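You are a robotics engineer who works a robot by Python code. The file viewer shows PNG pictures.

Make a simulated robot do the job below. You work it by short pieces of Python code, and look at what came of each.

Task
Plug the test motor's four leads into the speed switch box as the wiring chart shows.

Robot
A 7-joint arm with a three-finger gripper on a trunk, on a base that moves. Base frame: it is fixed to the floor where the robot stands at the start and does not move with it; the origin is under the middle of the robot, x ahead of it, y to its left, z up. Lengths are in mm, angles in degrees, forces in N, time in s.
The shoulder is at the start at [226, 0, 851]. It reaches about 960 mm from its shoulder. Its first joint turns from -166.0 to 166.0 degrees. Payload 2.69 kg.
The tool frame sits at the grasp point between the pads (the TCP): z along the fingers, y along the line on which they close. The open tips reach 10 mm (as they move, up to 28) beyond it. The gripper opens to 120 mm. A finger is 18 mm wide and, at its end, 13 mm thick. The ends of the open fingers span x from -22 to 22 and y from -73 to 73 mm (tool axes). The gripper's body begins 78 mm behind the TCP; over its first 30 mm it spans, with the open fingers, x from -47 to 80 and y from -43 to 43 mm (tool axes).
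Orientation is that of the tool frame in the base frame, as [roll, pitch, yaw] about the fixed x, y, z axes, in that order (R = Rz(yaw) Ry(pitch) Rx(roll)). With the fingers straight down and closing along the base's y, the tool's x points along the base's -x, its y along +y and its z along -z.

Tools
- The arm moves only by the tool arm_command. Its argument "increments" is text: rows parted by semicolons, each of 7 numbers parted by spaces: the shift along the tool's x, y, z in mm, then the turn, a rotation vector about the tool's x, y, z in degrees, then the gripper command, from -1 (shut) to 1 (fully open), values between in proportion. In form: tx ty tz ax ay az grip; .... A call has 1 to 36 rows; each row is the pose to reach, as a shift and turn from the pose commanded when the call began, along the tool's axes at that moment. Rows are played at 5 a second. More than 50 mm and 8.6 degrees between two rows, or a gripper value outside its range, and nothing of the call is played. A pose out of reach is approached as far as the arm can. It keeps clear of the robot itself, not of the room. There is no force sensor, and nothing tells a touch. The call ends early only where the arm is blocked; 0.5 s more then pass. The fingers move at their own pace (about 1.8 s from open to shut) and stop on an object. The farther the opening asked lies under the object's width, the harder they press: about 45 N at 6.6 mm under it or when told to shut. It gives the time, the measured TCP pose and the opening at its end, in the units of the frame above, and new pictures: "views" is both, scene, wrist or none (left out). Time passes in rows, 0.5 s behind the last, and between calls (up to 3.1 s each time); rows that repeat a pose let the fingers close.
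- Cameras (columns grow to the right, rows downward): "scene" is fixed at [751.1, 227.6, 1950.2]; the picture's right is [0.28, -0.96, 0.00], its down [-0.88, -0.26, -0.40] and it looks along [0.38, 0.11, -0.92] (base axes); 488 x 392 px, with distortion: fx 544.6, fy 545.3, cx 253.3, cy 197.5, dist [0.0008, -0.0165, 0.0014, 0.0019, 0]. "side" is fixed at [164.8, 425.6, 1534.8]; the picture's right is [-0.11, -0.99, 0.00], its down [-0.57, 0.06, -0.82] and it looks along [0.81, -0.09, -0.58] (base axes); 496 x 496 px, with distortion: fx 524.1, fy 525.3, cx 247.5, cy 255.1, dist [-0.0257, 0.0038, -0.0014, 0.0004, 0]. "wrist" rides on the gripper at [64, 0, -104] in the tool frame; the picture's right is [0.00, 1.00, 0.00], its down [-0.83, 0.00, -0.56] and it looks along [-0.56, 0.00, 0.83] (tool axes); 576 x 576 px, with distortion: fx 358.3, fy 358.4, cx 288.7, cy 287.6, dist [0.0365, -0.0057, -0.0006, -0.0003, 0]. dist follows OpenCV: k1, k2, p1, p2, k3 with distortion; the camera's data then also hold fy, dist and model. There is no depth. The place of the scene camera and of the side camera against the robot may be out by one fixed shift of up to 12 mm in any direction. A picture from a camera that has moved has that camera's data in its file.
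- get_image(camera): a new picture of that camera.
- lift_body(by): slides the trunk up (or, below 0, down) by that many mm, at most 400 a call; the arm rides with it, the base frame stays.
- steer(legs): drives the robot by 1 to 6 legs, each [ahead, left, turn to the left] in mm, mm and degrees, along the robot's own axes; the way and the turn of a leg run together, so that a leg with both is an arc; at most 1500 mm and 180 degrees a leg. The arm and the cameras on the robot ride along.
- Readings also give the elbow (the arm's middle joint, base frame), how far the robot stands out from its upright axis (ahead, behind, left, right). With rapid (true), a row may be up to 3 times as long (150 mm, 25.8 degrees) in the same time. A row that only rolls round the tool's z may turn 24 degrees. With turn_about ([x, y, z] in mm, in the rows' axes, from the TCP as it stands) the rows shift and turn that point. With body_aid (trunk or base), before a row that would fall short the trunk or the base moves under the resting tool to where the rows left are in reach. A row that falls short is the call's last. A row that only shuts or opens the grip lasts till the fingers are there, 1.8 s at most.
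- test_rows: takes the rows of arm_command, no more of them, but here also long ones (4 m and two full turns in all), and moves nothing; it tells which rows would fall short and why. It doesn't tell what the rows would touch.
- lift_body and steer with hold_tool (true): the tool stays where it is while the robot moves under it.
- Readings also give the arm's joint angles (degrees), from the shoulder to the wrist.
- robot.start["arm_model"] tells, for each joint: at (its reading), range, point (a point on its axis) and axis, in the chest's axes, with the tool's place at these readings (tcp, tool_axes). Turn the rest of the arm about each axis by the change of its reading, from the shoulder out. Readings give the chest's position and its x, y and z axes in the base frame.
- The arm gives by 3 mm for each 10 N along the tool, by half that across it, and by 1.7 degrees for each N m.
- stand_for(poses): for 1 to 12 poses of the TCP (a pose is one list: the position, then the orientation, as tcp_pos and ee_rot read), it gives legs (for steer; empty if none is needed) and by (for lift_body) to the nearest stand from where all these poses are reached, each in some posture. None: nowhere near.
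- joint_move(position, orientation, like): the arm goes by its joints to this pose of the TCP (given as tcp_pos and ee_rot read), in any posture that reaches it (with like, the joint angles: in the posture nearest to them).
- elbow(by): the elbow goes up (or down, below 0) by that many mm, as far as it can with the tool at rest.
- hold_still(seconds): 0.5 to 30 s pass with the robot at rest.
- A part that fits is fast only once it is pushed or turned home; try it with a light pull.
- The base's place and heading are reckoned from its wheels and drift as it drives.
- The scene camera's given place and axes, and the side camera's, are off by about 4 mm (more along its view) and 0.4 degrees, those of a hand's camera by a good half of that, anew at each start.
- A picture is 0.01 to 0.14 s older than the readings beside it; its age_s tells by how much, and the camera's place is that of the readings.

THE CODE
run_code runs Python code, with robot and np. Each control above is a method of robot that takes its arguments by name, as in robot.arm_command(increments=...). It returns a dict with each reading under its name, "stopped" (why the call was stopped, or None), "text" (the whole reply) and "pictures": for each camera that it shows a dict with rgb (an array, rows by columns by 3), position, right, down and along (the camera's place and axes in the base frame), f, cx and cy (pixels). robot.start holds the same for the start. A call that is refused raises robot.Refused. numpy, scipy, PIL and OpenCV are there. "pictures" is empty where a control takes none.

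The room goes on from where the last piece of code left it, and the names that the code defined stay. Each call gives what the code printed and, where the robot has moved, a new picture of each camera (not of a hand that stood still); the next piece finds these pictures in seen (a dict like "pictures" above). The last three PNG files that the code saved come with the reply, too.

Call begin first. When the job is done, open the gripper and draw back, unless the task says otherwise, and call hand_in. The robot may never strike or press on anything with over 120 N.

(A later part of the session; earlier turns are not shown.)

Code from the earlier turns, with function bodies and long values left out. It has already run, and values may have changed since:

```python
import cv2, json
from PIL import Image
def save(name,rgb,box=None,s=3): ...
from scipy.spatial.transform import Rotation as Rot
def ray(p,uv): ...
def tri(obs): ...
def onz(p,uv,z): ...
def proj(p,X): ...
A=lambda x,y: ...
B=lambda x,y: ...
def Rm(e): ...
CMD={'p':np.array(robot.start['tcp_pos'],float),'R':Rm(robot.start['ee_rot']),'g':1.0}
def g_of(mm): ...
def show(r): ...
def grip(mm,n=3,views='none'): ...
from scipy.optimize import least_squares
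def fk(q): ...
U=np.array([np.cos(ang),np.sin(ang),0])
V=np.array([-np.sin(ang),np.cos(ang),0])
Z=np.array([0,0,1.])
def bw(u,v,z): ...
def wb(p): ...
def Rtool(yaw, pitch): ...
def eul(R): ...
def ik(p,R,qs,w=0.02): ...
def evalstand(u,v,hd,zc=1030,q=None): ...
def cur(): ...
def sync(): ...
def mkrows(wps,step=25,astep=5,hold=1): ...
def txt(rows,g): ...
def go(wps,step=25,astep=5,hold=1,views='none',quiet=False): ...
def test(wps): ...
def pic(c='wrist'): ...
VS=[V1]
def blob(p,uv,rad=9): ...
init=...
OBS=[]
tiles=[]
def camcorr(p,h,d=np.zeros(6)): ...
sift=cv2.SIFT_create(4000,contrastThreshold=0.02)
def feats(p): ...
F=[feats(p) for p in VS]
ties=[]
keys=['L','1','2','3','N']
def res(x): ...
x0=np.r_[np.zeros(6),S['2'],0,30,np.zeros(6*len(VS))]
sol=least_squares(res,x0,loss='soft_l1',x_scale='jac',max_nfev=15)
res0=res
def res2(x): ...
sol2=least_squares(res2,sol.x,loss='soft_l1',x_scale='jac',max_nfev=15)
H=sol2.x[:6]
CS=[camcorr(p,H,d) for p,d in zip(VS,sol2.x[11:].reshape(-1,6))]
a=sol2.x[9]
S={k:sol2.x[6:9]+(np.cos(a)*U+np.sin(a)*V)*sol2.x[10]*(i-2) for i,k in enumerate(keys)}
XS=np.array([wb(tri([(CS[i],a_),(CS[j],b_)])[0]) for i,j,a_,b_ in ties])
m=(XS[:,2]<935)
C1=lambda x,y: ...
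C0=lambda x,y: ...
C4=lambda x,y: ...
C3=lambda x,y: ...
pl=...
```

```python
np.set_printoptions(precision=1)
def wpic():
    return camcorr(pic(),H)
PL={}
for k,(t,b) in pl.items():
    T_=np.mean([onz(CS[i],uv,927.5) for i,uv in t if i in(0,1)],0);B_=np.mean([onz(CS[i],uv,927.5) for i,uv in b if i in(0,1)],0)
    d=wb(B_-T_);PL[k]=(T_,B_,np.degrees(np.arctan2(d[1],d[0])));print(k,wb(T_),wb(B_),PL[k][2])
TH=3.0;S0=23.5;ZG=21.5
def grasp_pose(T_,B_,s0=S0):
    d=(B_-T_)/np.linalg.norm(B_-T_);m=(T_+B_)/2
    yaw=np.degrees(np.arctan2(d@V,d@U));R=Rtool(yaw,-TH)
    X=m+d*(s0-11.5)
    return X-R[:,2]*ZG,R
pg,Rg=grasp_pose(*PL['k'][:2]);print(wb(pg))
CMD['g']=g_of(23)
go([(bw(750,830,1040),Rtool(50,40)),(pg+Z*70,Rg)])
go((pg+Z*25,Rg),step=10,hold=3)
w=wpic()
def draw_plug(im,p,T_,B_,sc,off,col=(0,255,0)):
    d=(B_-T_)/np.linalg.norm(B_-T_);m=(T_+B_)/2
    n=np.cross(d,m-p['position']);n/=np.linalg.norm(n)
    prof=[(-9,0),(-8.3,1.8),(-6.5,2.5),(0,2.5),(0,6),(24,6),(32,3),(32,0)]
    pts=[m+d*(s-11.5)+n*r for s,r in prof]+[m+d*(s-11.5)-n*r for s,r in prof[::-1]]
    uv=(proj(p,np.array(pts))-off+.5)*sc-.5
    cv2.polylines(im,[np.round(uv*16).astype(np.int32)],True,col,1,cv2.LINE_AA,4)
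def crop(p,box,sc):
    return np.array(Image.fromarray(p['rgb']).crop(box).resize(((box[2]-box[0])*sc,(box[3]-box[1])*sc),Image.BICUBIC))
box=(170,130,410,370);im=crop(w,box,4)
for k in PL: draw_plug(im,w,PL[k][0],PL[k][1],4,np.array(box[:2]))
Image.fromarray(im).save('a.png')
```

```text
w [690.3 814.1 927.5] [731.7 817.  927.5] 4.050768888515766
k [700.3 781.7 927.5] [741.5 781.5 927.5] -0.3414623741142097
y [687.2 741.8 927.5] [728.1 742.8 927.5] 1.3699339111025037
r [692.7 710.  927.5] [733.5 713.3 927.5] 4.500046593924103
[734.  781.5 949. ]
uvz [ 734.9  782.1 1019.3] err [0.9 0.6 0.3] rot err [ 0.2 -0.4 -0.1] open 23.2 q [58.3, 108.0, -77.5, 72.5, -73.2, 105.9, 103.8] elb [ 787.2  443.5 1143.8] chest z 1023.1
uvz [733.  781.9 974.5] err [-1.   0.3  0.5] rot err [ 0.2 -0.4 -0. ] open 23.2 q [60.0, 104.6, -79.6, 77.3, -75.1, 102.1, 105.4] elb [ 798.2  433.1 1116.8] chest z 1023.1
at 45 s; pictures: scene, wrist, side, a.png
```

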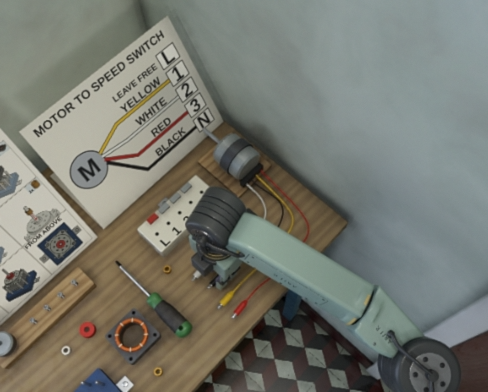

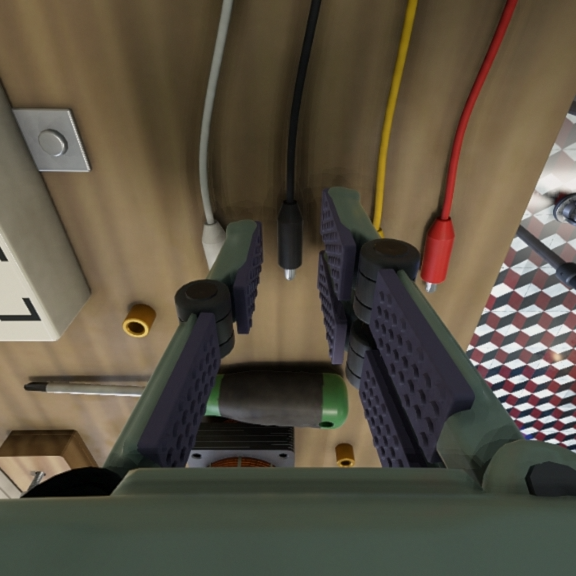

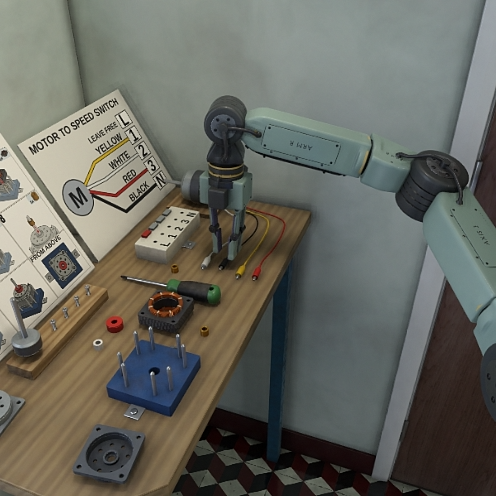

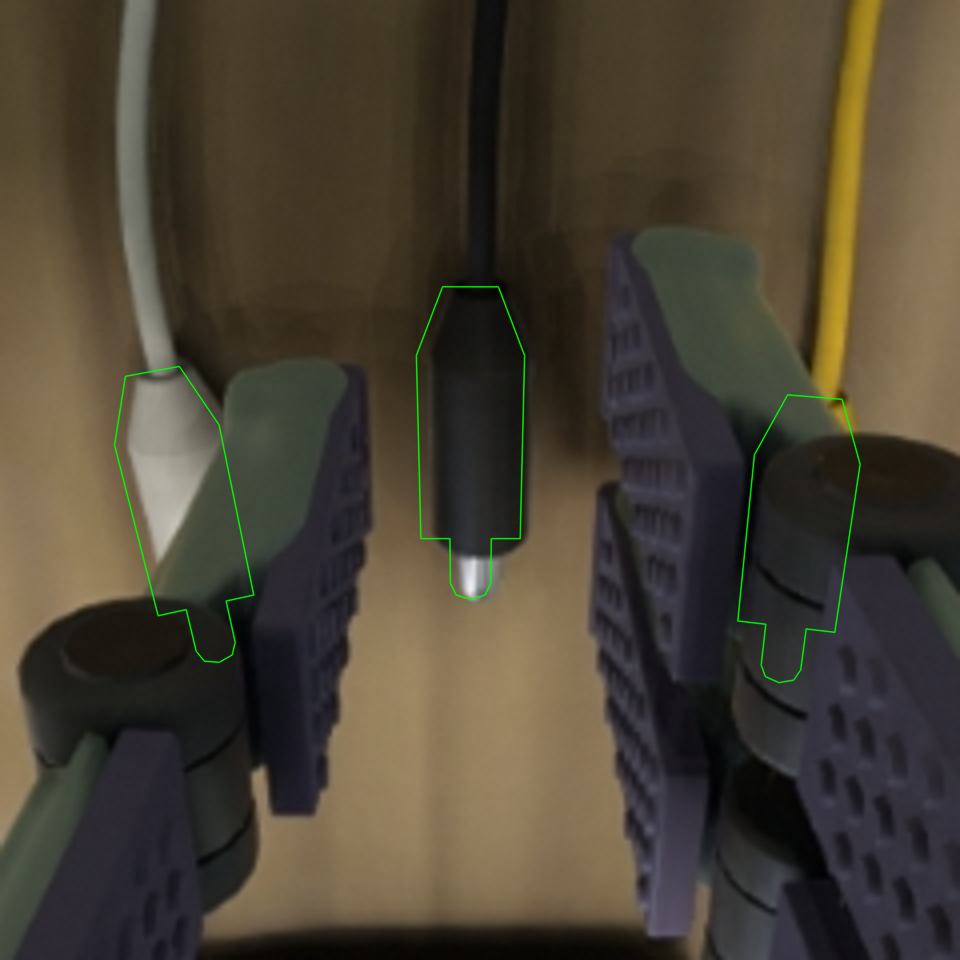

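```python
def lk(a,b,pts,win=31):
    ga,gb=[cv2.cvtColor(x['rgb'],cv2.COLOR_RGB2GRAY) for x in(a,b)]
    n,s,e=cv2.calcOpticalFlowPyrLK(ga,gb,np.array(pts,np.float32).reshape(-1,1,2),None,winSize=(win,win),maxLevel=3,criteria=(3,50,0.001))
    return n.reshape(-1,2)
TAB=onz(w,(52,142),925);
go((pg+Z*6,Rg),step=5,hold=3)
prev=wpic();pts=proj(prev,np.array([TAB,PL['r'][1]]));print(pts)
Ds=[]
for dz in (4,3,2,1,0):
    go((pg+Z*dz,Rg),step=5,hold=2)
    c=wpic();n=lk(prev,c,pts,21)
    print('   dz',dz,n.ravel(),'span %.2f'%(n[1,0]-n[0,0]),'d %.2f'%((n[1,0]-n[0,0])-(pts[1,0]-pts[0,0])))
    prev,pts=c,n
```

```text
uvz [733.5 782.1 954.3] err [-0.5  0.6 -0.7] rot err [ 0.2 -0.4 -0. ] open 23.2 q [60.5, 103.1, -80.7, 78.9, -76.0, 100.5, 105.8] elb [ 800.1  429.5 1109.1] chest z 1023.1
[[ 22.9 154.8]
 [459.4 237.1]]
uvz [733.4 781.9 952.3] err [-0.6  0.3 -0.7] rot err [ 0.2 -0.4 -0. ] open 23.2 q [60.4, 103.0, -80.8, 78.9, -76.1, 100.3, 105.9] elb [ 803.6  432.8 1111.3] chest z 1023.1
   dz 4 [ 21.2 154.6 463.7 237.8] span 442.51 d 6.05
uvz [734.1 781.3 950.9] err [ 0.1 -0.2 -1.1] rot err [ 0.2 -0.4 -0. ] open 23.2 q [60.6, 102.9, -80.8, 79.1, -76.2, 100.2, 105.9] elb [ 804.6  431.3 1110.5] chest z 1023.1
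   dz 3 [ 18.1 157.5 462.4 240.7] span 444.22 d 1.71
uvz [732.7 782.2 949.1] err [-1.3  0.7 -1.9] rot err [ 0.2 -0.4 -0. ] open 23.2 q [60.6, 102.8, -80.9, 79.2, -76.3, 100.1, 105.9] elb [ 804.4  434.7 1110.5] chest z 1023.1
   dz 2 [ 15.3 158.2 463.7 242.3] span 448.42 d 4.20
uvz [732.5 782.2 948.6] err [-1.5  0.7 -1.4] rot err [ 0.2 -0.4 -0. ] open 23.2 q [60.6, 102.8, -81.0, 79.3, -76.3, 100.1, 105.9] elb [ 803.1  435.7 1110.2] chest z 1023.1
   dz 1 [ 15.  158.9 464.6 242.6] span 449.67 d 1.24
uvz [734.  780.7 949.1] err [-0.  -0.8  0.1] rot err [ 0.2 -0.4 -0. ] open 22.8 q [60.6, 102.8, -81.0, 79.3, -76.3, 100.1, 105.9] elb [ 803.1  435.7 1110.2] chest z 1023.1
   dz 0 [ 13.8 158.  464.2 242.7] span 450.46 d 0.79
at 50 s; pictures: scene, wrist, side
```

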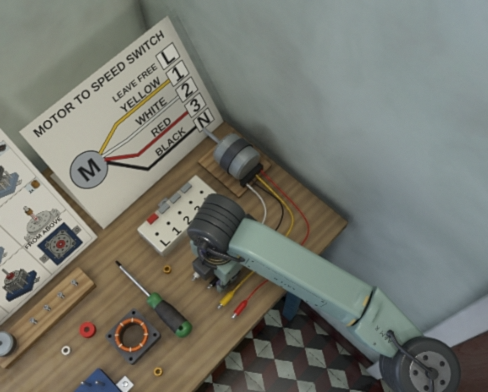

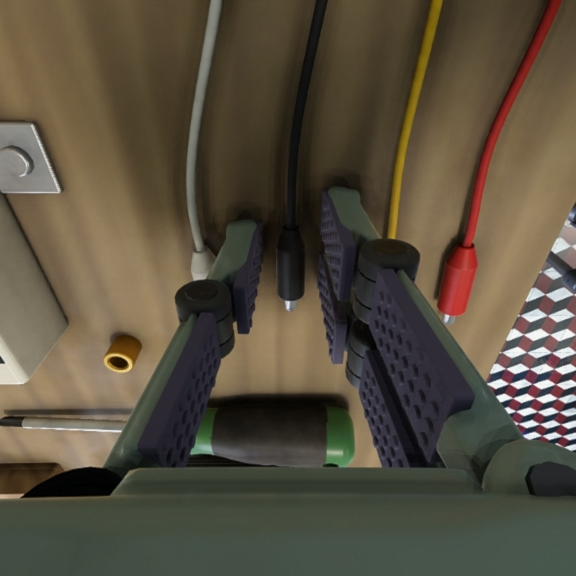

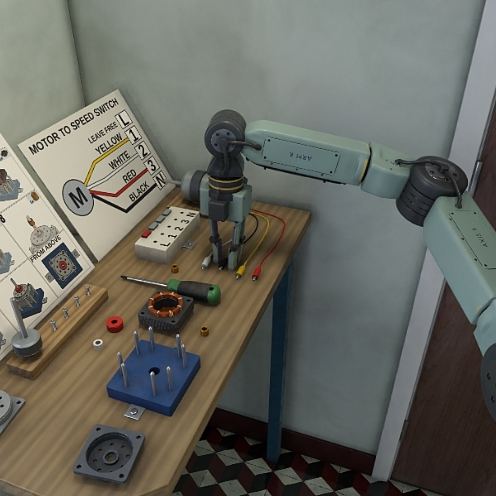

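```python
go((pg+Z*0.7,Rg),step=5,hold=1)
ws=[wpic()]
for mm in (16,11,6.5):
    grip(mm,4);ws.append(wpic())
box=(230,170,350,350)
Image.fromarray(np.hstack([crop(w,box,4) for w in ws])).save('a.png')
```

```text
uvz [734.  780.7 949.1] err [-0.  -0.8 -0.6] rot err [ 0.2 -0.3 -0. ] open 22.8 q [60.6, 102.8, -81.0, 79.3, -76.3, 100.1, 105.9] elb [ 803.1  435.7 1110.2] chest z 1023.1
{'stopped': None, 'clock': 51.6, 'tcp_pos': [1003.8, 375.9, 947.5], 'ee_rot': [-179.8, 2.7, -26.6], 'opening': 15.8, 'joint angles': [60.6, 102.8, -81.0, 79.2, -76.4, 100.1, 105.8], 'elbow': [913.0, 35.3, 1110.2]}
{'stopped': None, 'clock': 52.8, 'tcp_pos': [1003.8, 375.9, 947.5], 'ee_rot': [-179.8, 2.7, -26.6], 'opening': 12.2, 'joint angles': [60.6, 102.8, -81.0, 79.2, -76.4, 100.1, 105.8], 'elbow': [913.0, 35.3, 1110.2]}
{'stopped': None, 'clock': 54.2, 'tcp_pos': [1003.8, 375.9, 947.5], 'ee_rot': [-179.8, 2.7, -26.6], 'opening': 12.2, 'joint angles': [60.6, 102.8, -81.0, 79.2, -76.4, 100.1, 105.8], 'elbow': [913.0, 35.3, 1110.2]}
at 54 s; pictures: scene, wrist, side, a.png
```

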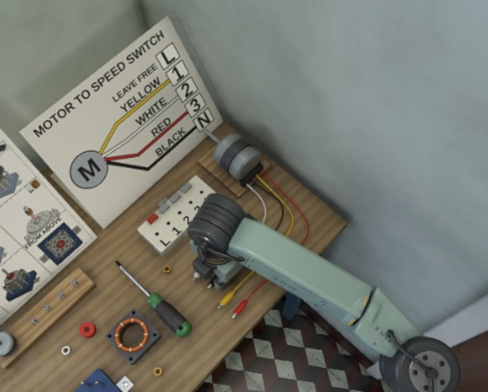

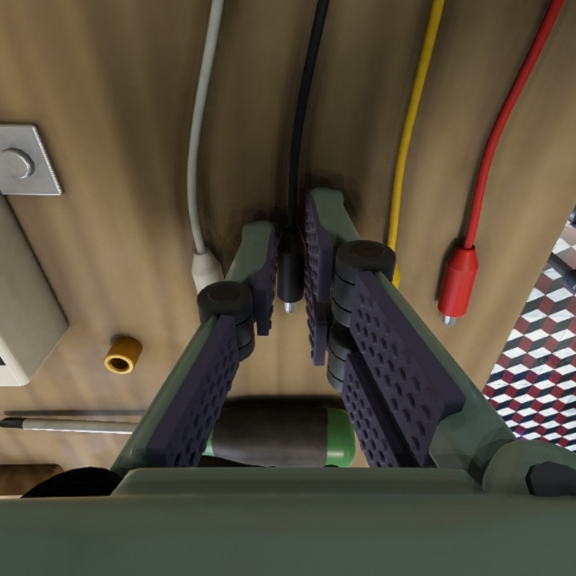

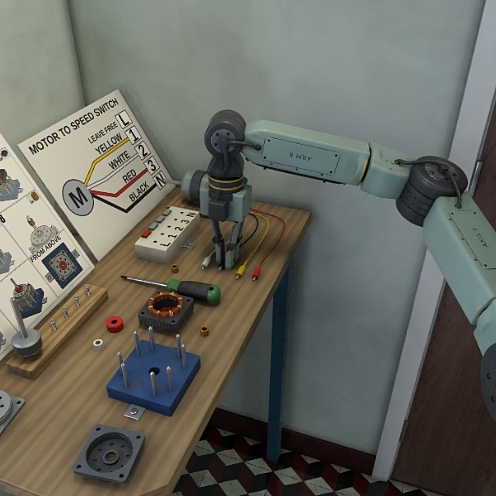

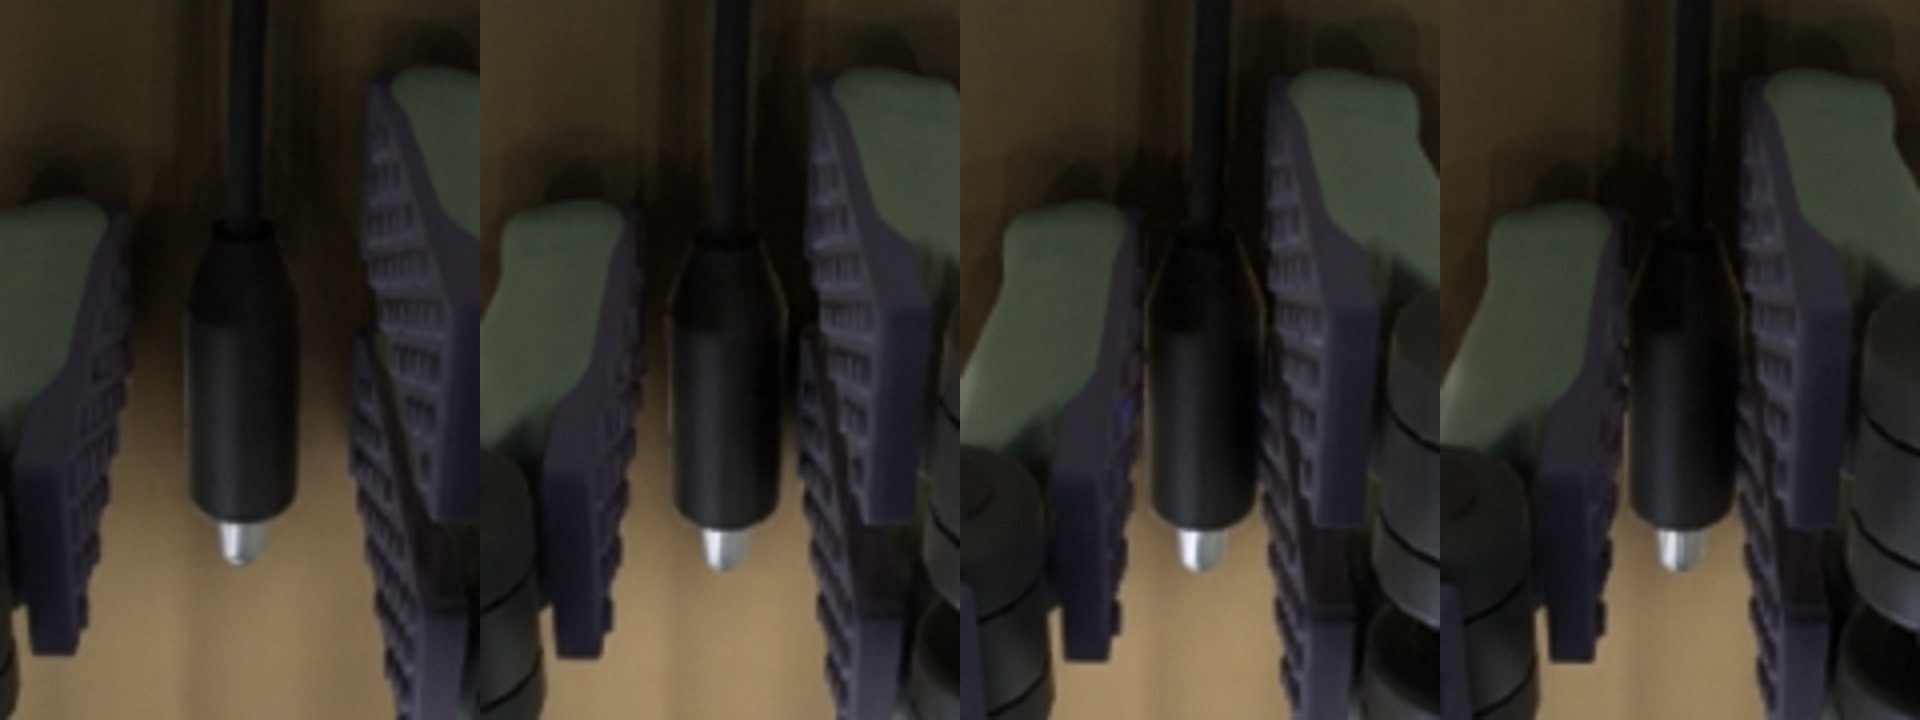

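```python
def at(X,R,tp=(0,0,ZG)): return (np.array(X)-R@np.array(tp,float),R)
go((pg+Z*25,Rg),step=6,hold=2)
w1=wpic()
wps=[at(bw(750,800,1000),Rtool(5,5)),at(bw(780,850,1025),Rtool(45,45)),at(bw(815,900,1025),Rtool(85,87))]
test(wps)
go(wps[:2],step=15,astep=4,hold=2)
w2=wpic()
Image.fromarray(np.hstack([crop(w,box,4) for w in (ws[-1],w1,w2)])).save('a.png')
```

```text
uvz [733.6 779.9 973.9] err [-0.4 -1.6 -0.1] rot err [ 0.1 -0.2  0. ] open 12.2 q [60.1, 104.7, -79.8, 77.5, -75.0, 101.9, 105.4] elb [ 797.6  430.7 1120.9] chest z 1023.1
every row is in reach
uvz [ 770.5  840.1 1039.6] err [ 1.3  0.8 -0.6] rot err [ 0.2 -0.   0.1] open 12.2 q [65.7, 108.3, -78.3, 99.3, -113.8, 85.9, 74.7] elb [ 810.7  401.3 1142.2] chest z 1022.9
at 60 s; pictures: scene, wrist, side, a.png
```

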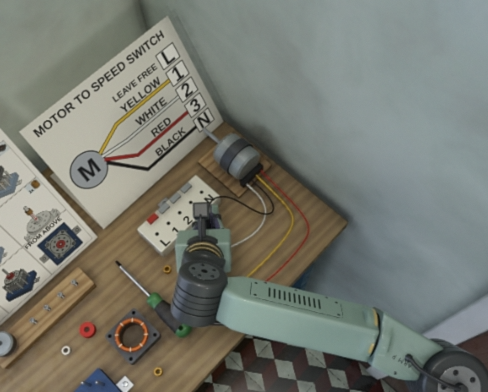

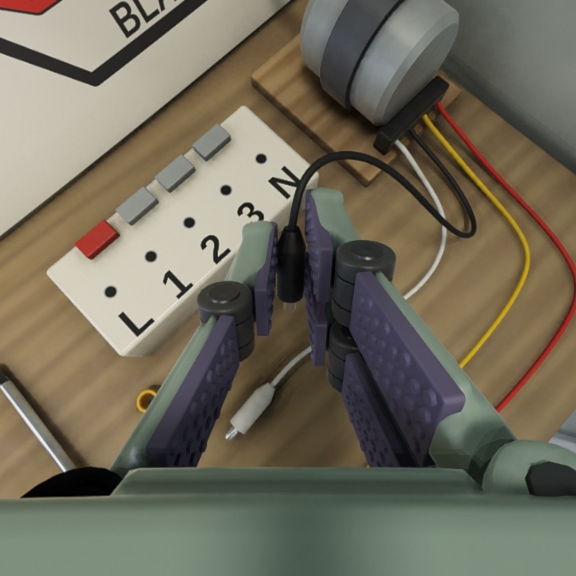

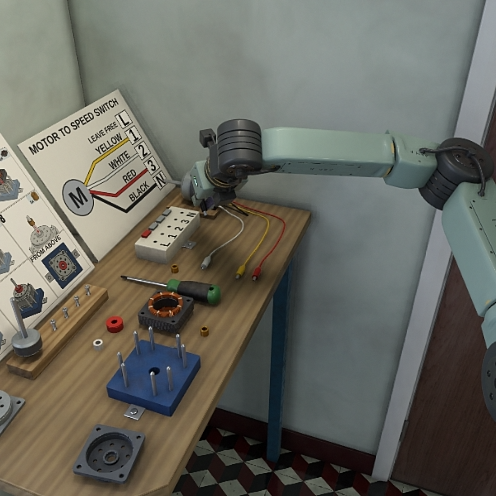

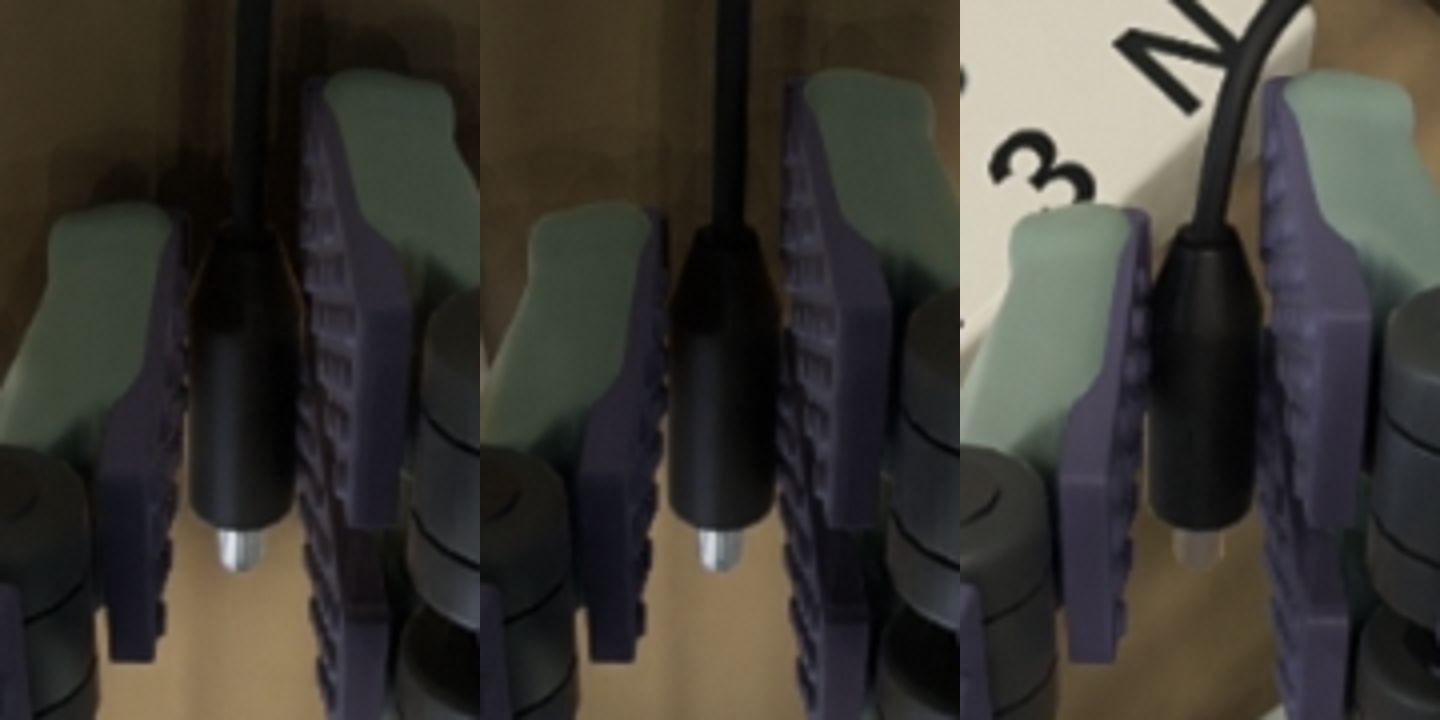

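```python
# hand camera in the tool frame (mean over the views), with the finger-centre correction sideways
Hc=H.copy();Hc[0]=-0.8
def wpic(): return camcorr(pic(),Hc)
def cam_in_tool(p):
    q=dict(p);R=p['R'];q['position']=R.T@(p['position']-p['tcp'])
    for k in('right','down','along'): q[k]=R.T@p[k]
    return q
cts=[cam_in_tool(camcorr(p,Hc)) for p in VS]
CT=dict(cts[0])
for k in('position','right','down','along'): CT[k]=np.mean([c[k] for c in cts],0)
np.set_printoptions(precision=2)
print(CT['position'],CT['along'],CT['right'],np.std([c['position'] for c in cts],0))
def onplane(p,uv,P0,n):
    o,d=ray(p,uv);return o+d*((P0-o)@n)/(d@n)
nT=np.array([np.sin(np.radians(TH)),0,np.cos(np.radians(TH))])   # world down, in tool axes at the grasp
def held(ball_uv,back_uv,zg=21.1):
    b=onplane(CT,ball_uv,np.array([0,0,zg]),nT);k=onplane(CT,back_uv,np.array([0,0,zg]),nT)
    return b,k
Cb=lambda x,y:(230+x/4-.5,170+y/4-.5)
ball,back=held(Cb(240,549),Cb(248,232));print(ball,back,np.linalg.norm(ball-back))
print(proj(CT,np.array([[22,6.1,27],[9,-6.1,27],[-4,6.1,27],[-22,6.1,27],[0,0,21]])))
# sockets again with this camera
S={k:S[k]-U*0.6 for k in S}
YW=86
Ri=Rtool(YW,90-TH)
go([wps[2],at(S['N']+Z*(14+2.5),Ri,ball)],step=10,astep=4,hold=3)
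w=wpic()
def marks(w,box=(130,170,430,400),sc=4):
    im=crop(w,box,sc)
    for k in S:
        uv=(proj(w,S[k])[0]-box[:2]+.5)*sc-.5;cv2.circle(im,tuple(int(round(a)) for a in uv),3,(0,255,0),-1)
    return im
Image.fromarray(marks(w,(30,170,400,400))).save('a.png')
```

```text
[  63.66   -1.06 -104.62] [-0.55  0.    0.83] [0. 1. 0.] [0.82 0.86 1.02]
[-30.47  -0.49  22.7 ] [ 8.11  0.1  20.68] 38.6374573657533
[[307.91 185.51]
 [275.51 218.63]
 [305.81 248.6 ]
 [304.6  285.37]
 [291.08 246.46]]
uvz [ 822.33  899.11 1001.9 ] err [-0.32  0.26 -2.09] rot err [ 0.5  -0.01 -0.24] open 12.2 q [81.5, 77.1, -80.2, 101.7, -150.5, 22.1, 48.2] elb [849.71 312.57 945.5 ] chest z 1021.8
at 64 s; pictures: scene, wrist, side, a.png
```

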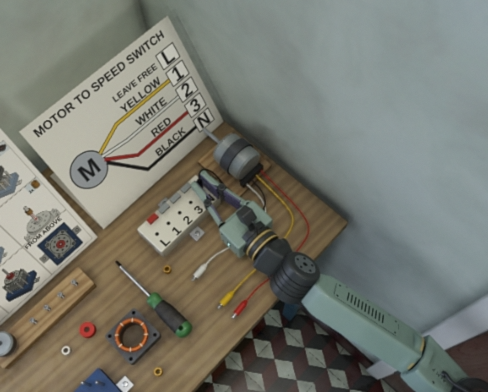

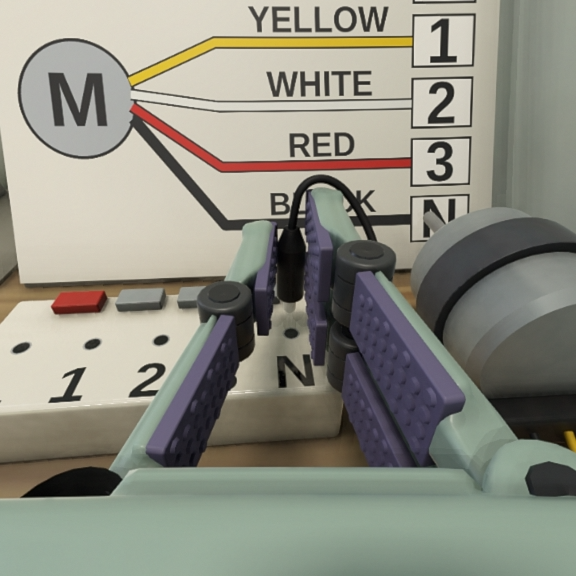

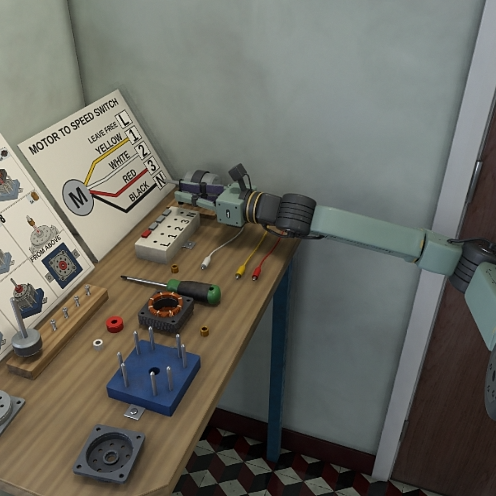

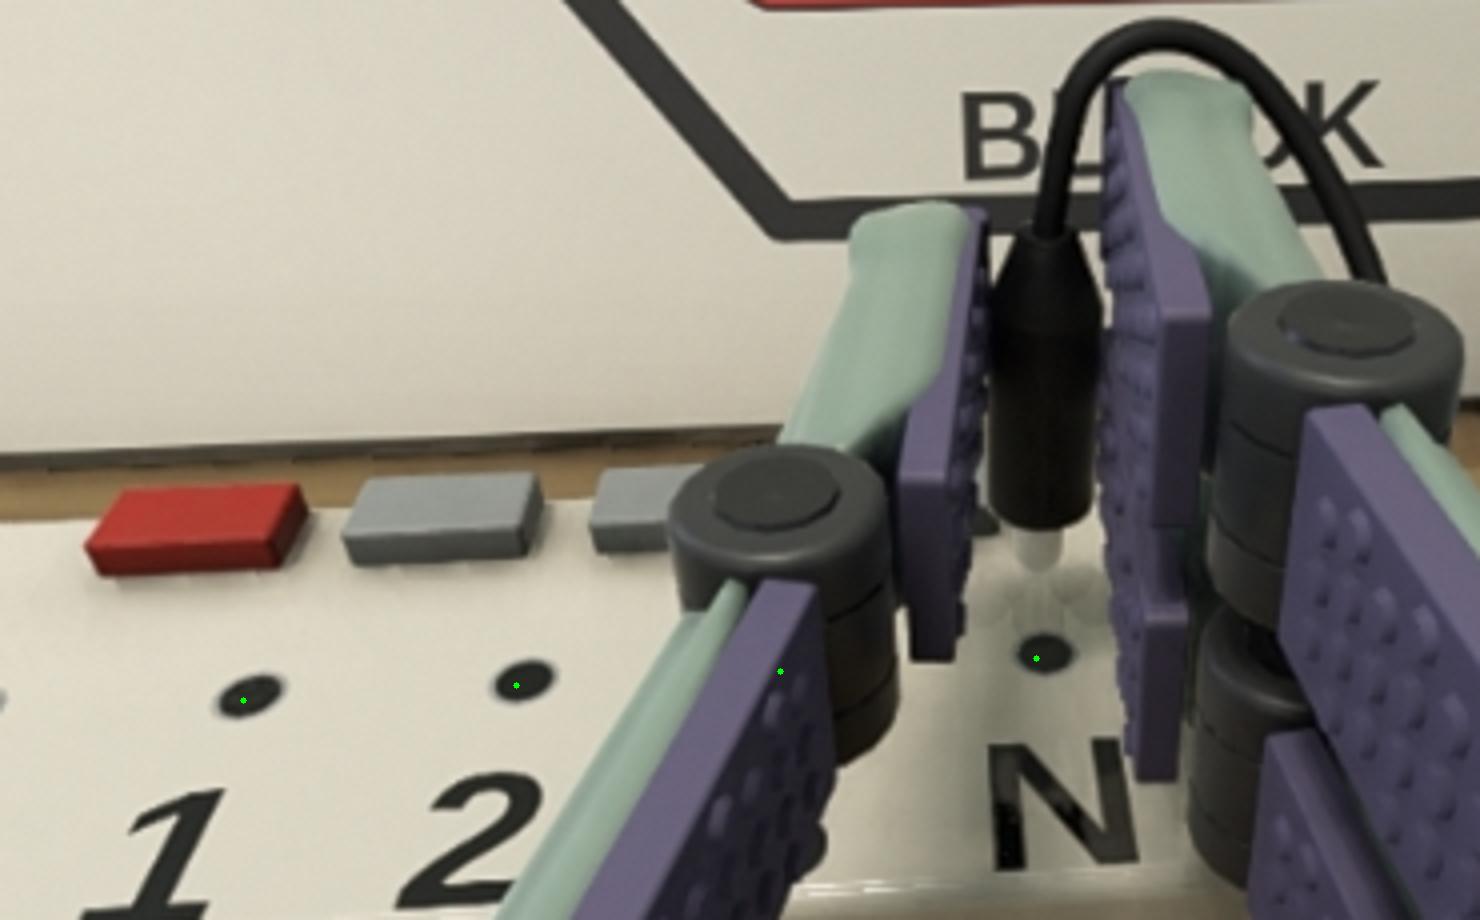

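```python
def locate(w,use,ball,tgt,verbose=True):
    # camera pose refined on the socket holes; returns where the pin's ball is relative to the target socket (u,v,z)
    ob=[]
    for k in use:
        uv=proj(w,S[k])[0];b=blob(w,uv,11)
        if b is not None and np.linalg.norm(b[0]-uv)<7: ob.append((k,b[0],b[1]))
    def f(d):
        c=camcorr(w,np.zeros(6),d)
        return np.r_[np.concatenate([(proj(c,S[k])[0]-uv)/0.25 for k,uv,_ in ob]),d[:3]/0.9,d[3:]/0.15]
    s=least_squares(f,np.zeros(6),diff_step=None);c=camcorr(w,np.zeros(6),s.x)
    Rt=np.array([CT['right'],CT['down'],CT['along']]);Rw=np.array([c['right'],c['down'],c['along']]).T
    bw_=c['position']+Rw@(Rt@(ball-CT['position']))
    rel=wb(bw_-S[tgt])
    if verbose: print('holes',[(k,np.round(uv,1).tolist(),int(a)) for k,uv,a in ob],'corr',wb(s.x[:3]),'res',np.abs(s.fun[:2*len(ob)]).max().round(2),'\n  ball rel',rel)
    return rel,c
rel,c=locate(w,['L','1','2','N'],ball,'N')
def nudge(d,dR=None,step=3,hold=3,quiet=False):
    return go((CMD['p']+bw(*d),CMD['R'] if dR is None else dR@CMD['R']),step=step,hold=hold,quiet=quiet)
nudge((-rel[0],-rel[1],7-rel[2]))
w=wpic();rel,c=locate(w,['1','2','N'],ball,'N')
s=pic('side');sc=pic('scene')
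Image.fromarray(crop(w,(240,260,340,360),8)).save('a.png')
Image.fromarray(np.hstack([crop(s,(150,150,350,290),5)])).save('b.png')
```

```text
holes [('L', [20.8, 347.5], 129), ('1', [92.0, 343.6], 122), ('2', [160.6, 339.8], 116), ('N', [290.8, 332.8], 113)] corr [-0.9   0.19 -0.75] res 0.34 
  ball rel [-0.7  -1.03 16.75]
uvz [822.73 898.97 994.6 ] err [-0.62 -0.91  0.36] rot err [ 0.5  -0.01 -0.24] open 12.2 q [81.1, 73.2, -78.9, 101.4, -149.1, 22.6, 42.8] elb [840.04 312.04 930.4 ] chest z 1025.8
holes [('1', [83.4, 329.8], 128), ('2', [154.8, 326.2], 121), ('N', [290.8, 318.9], 125)] corr [-0.88  0.06 -1.06] res 0.72 
  ball rel [-0.53  0.17  7.05]
at 66 s; pictures: scene, wrist, side, a.png, b.png
```

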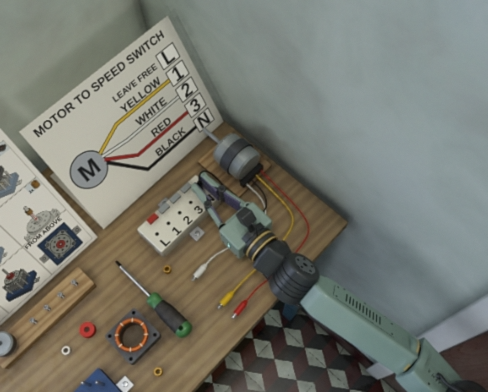

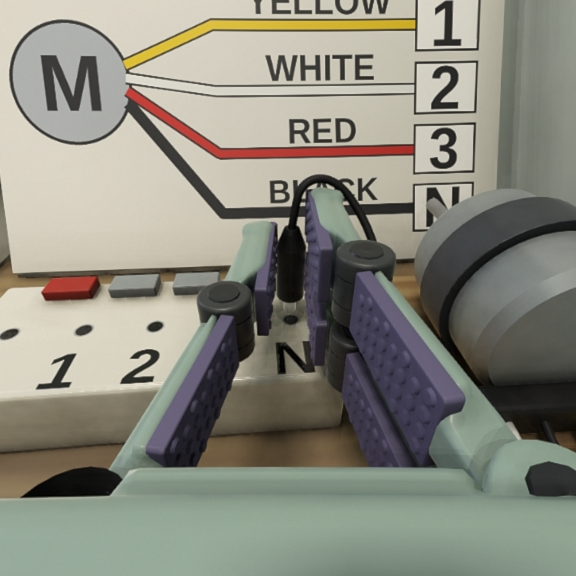

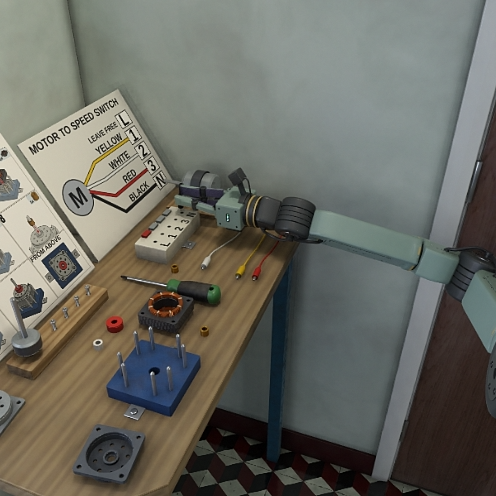

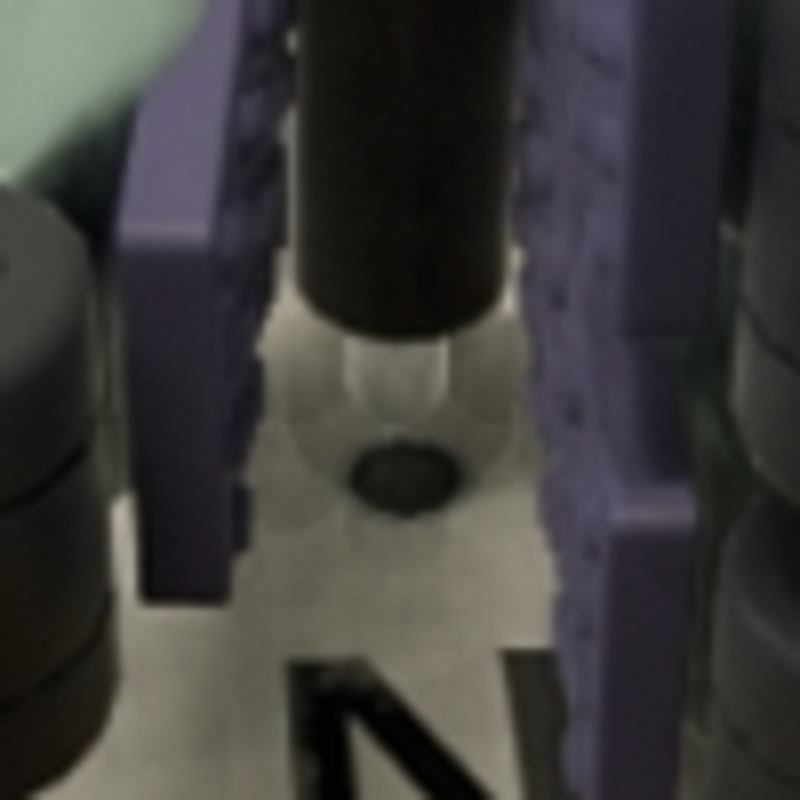

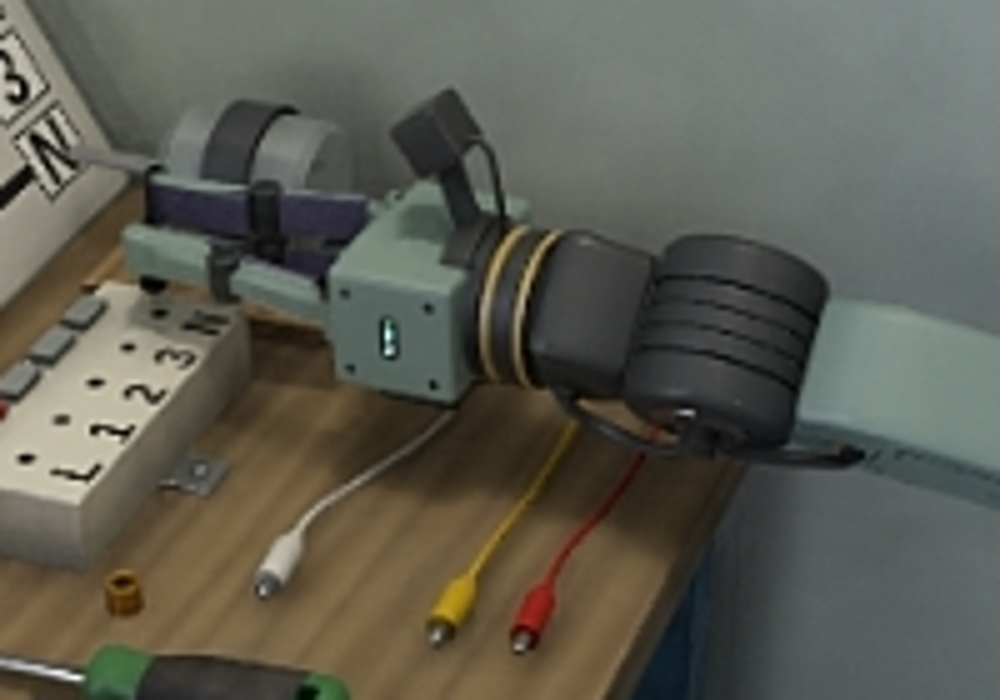

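```python
nudge((0.5,-0.1,-3.5));tiles=[]
def stepshow(use,tgt):
    w=wpic();rel,c=locate(w,use,ball,tgt);tiles.append(crop(w,(260,210,320,340),6));return rel
rel=stepshow(['1','2'],'N')
for i in range(3):
    nudge((0,0,-2),quiet=True);rel=stepshow(['1','2'],'N')
Image.fromarray(np.hstack(tiles)).save('a.png')
```

```text
uvz [823.45 900.   990.4 ] err [-0.4   0.22 -0.34] rot err [ 0.5  -0.01 -0.24] open 12.2 q [81.0, 72.8, -79.0, 101.2, -149.3, 22.3, 42.6] elb [841.44 313.51 926.1 ] chest z 1025.8
holes [('1', [78.2, 325.1], 130), ('2', [151.0, 321.5], 122)] corr [ 0.37 -0.21 -0.21] res 0.14 
  ball rel [0.32 0.73 3.94]
holes [('1', [76.8, 320.7], 128), ('2', [149.8, 317.2], 122)] corr [-0.63 -0.68  0.11] res 0.25 
  ball rel [0.5  0.14 2.05]
holes [('1', [75.9, 319.0], 131), ('2', [149.3, 315.5], 120)] corr [-0.71 -0.34 -0.15] res 0.28 
  ball rel [0.56 0.39 1.11]
holes [('1', [74.9, 316.8], 129), ('2', [148.7, 313.3], 120)] corr [-0.56 -0.53  0.26] res 0.26 
  ball rel [ 0.43  0.39 -0.2 ]
at 70 s; pictures: scene, wrist, side, a.png
```

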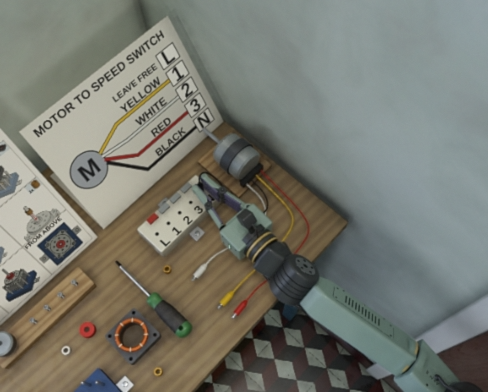

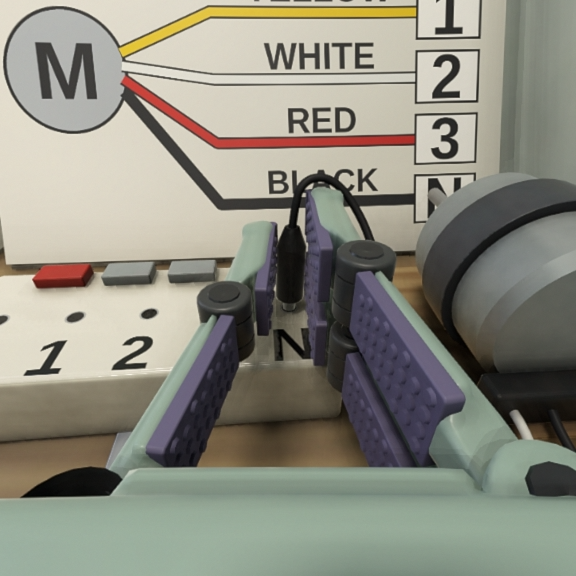

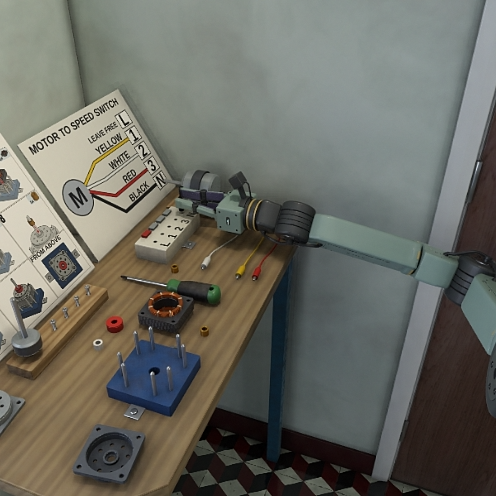

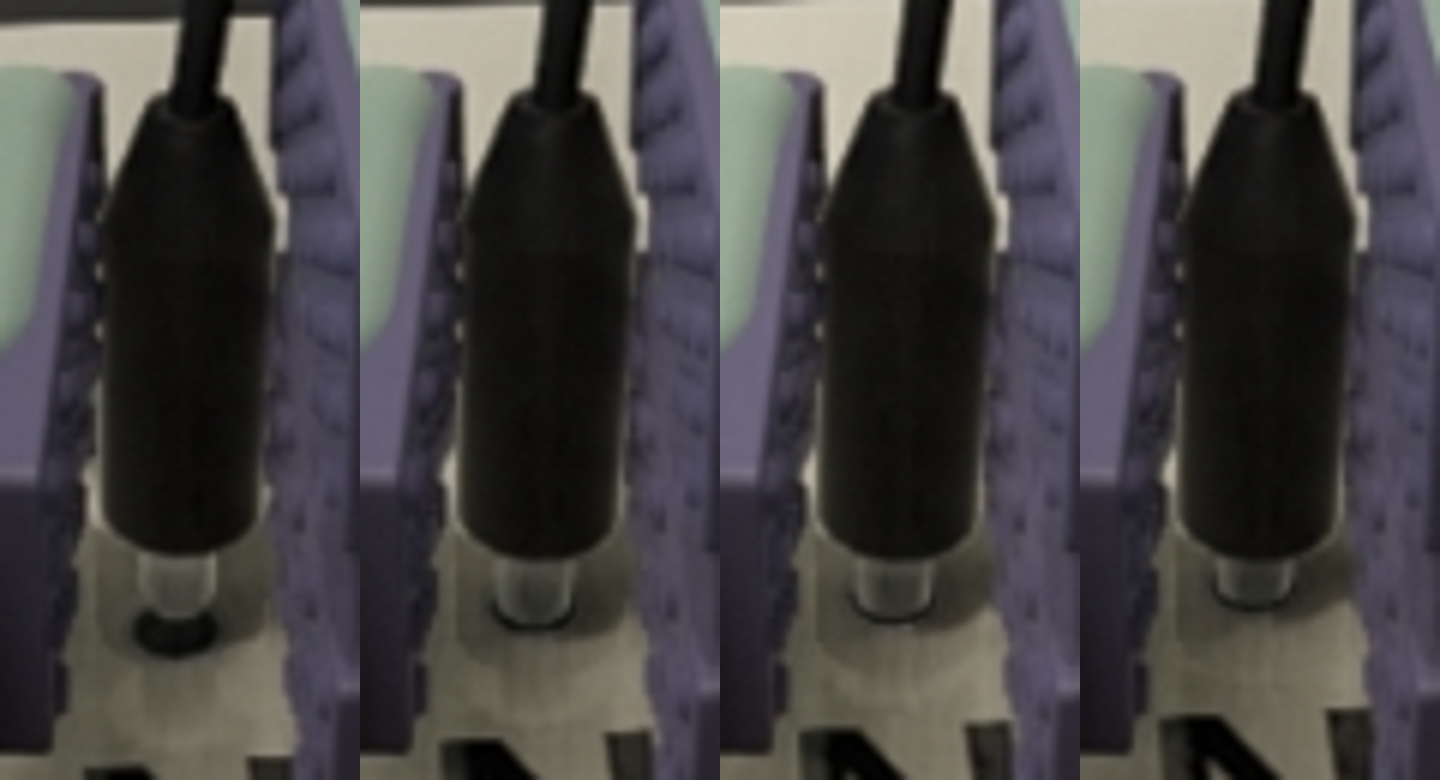

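```python
tiles=[]
nudge((-0.6,-0.5,-1));rel=stepshow(['1','2'],'N')
for i in range(3):
    nudge((0,0,-2));rel=stepshow(['1','2'],'N')
Image.fromarray(np.hstack(tiles)).save('a.png')
s=pic('side');Image.fromarray(np.hstack([crop(s,(150,150,350,290),5)])).save('b.png')
```

```text
uvz [823.72 899.46 987.3 ] err [0.47 0.18 3.56] rot err [ 0.9  -0.1  -0.24] open 12.2 q [81.0, 71.0, -78.3, 101.2, -149.2, 22.2, 40.6] elb [838.98 314.42 914.6 ] chest z 1023.9
holes [('1', [74.2, 315.2], 129), ('2', [148.3, 311.8], 118)] corr [-0.37 -1.29 -0.82] res 0.28 
  ball rel [ 0.4   0.33 -0.96]
uvz [823.67 899.32 987.  ] err [0.42 0.04 5.26] rot err [ 0.99 -0.14 -0.23] open 12.2 q [81.0, 70.9, -78.2, 101.2, -149.3, 22.1, 40.5] elb [838.04 313.39 913.9 ] chest z 1023.9
holes [('1', [74.1, 314.7], 128), ('2', [148.3, 311.3], 117)] corr [-0.76 -0.07  0.4 ] res 0.11 
  ball rel [ 0.47  0.18 -1.07]
uvz [824.12 898.88 985.  ] err [ 0.87 -0.41  5.26] rot err [ 1.19 -0.19 -0.33] open 12.2 q [81.0, 70.5, -78.2, 101.2, -149.6, 21.9, 40.4] elb [839.07 314.01 907.1 ] chest z 1024.0
holes [('1', [73.7, 313.0], 129), ('2', [148.1, 309.8], 120)] corr [-0.38 -0.09 -0.45] res 0.27 
  ball rel [ 0.63 -0.52 -1.29]
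uvz [824.7  898.16 981.9 ] err [ 1.45 -1.13  4.16] rot err [ 1.09 -0.16 -0.23] open 12.2 q [81.0, 70.3, -78.3, 101.2, -149.7, 21.9, 40.3] elb [838.49 313.61 910.9 ] chest z 1023.9
holes [('1', [72.0, 307.9], 130), ('2', [147.1, 304.7], 119)] corr [-0.16 -0.79  0.46] res 0.53 
  ball rel [ 0.06  0.33 -4.77]
at 73 s; pictures: scene, wrist, side, a.png, b.png
```

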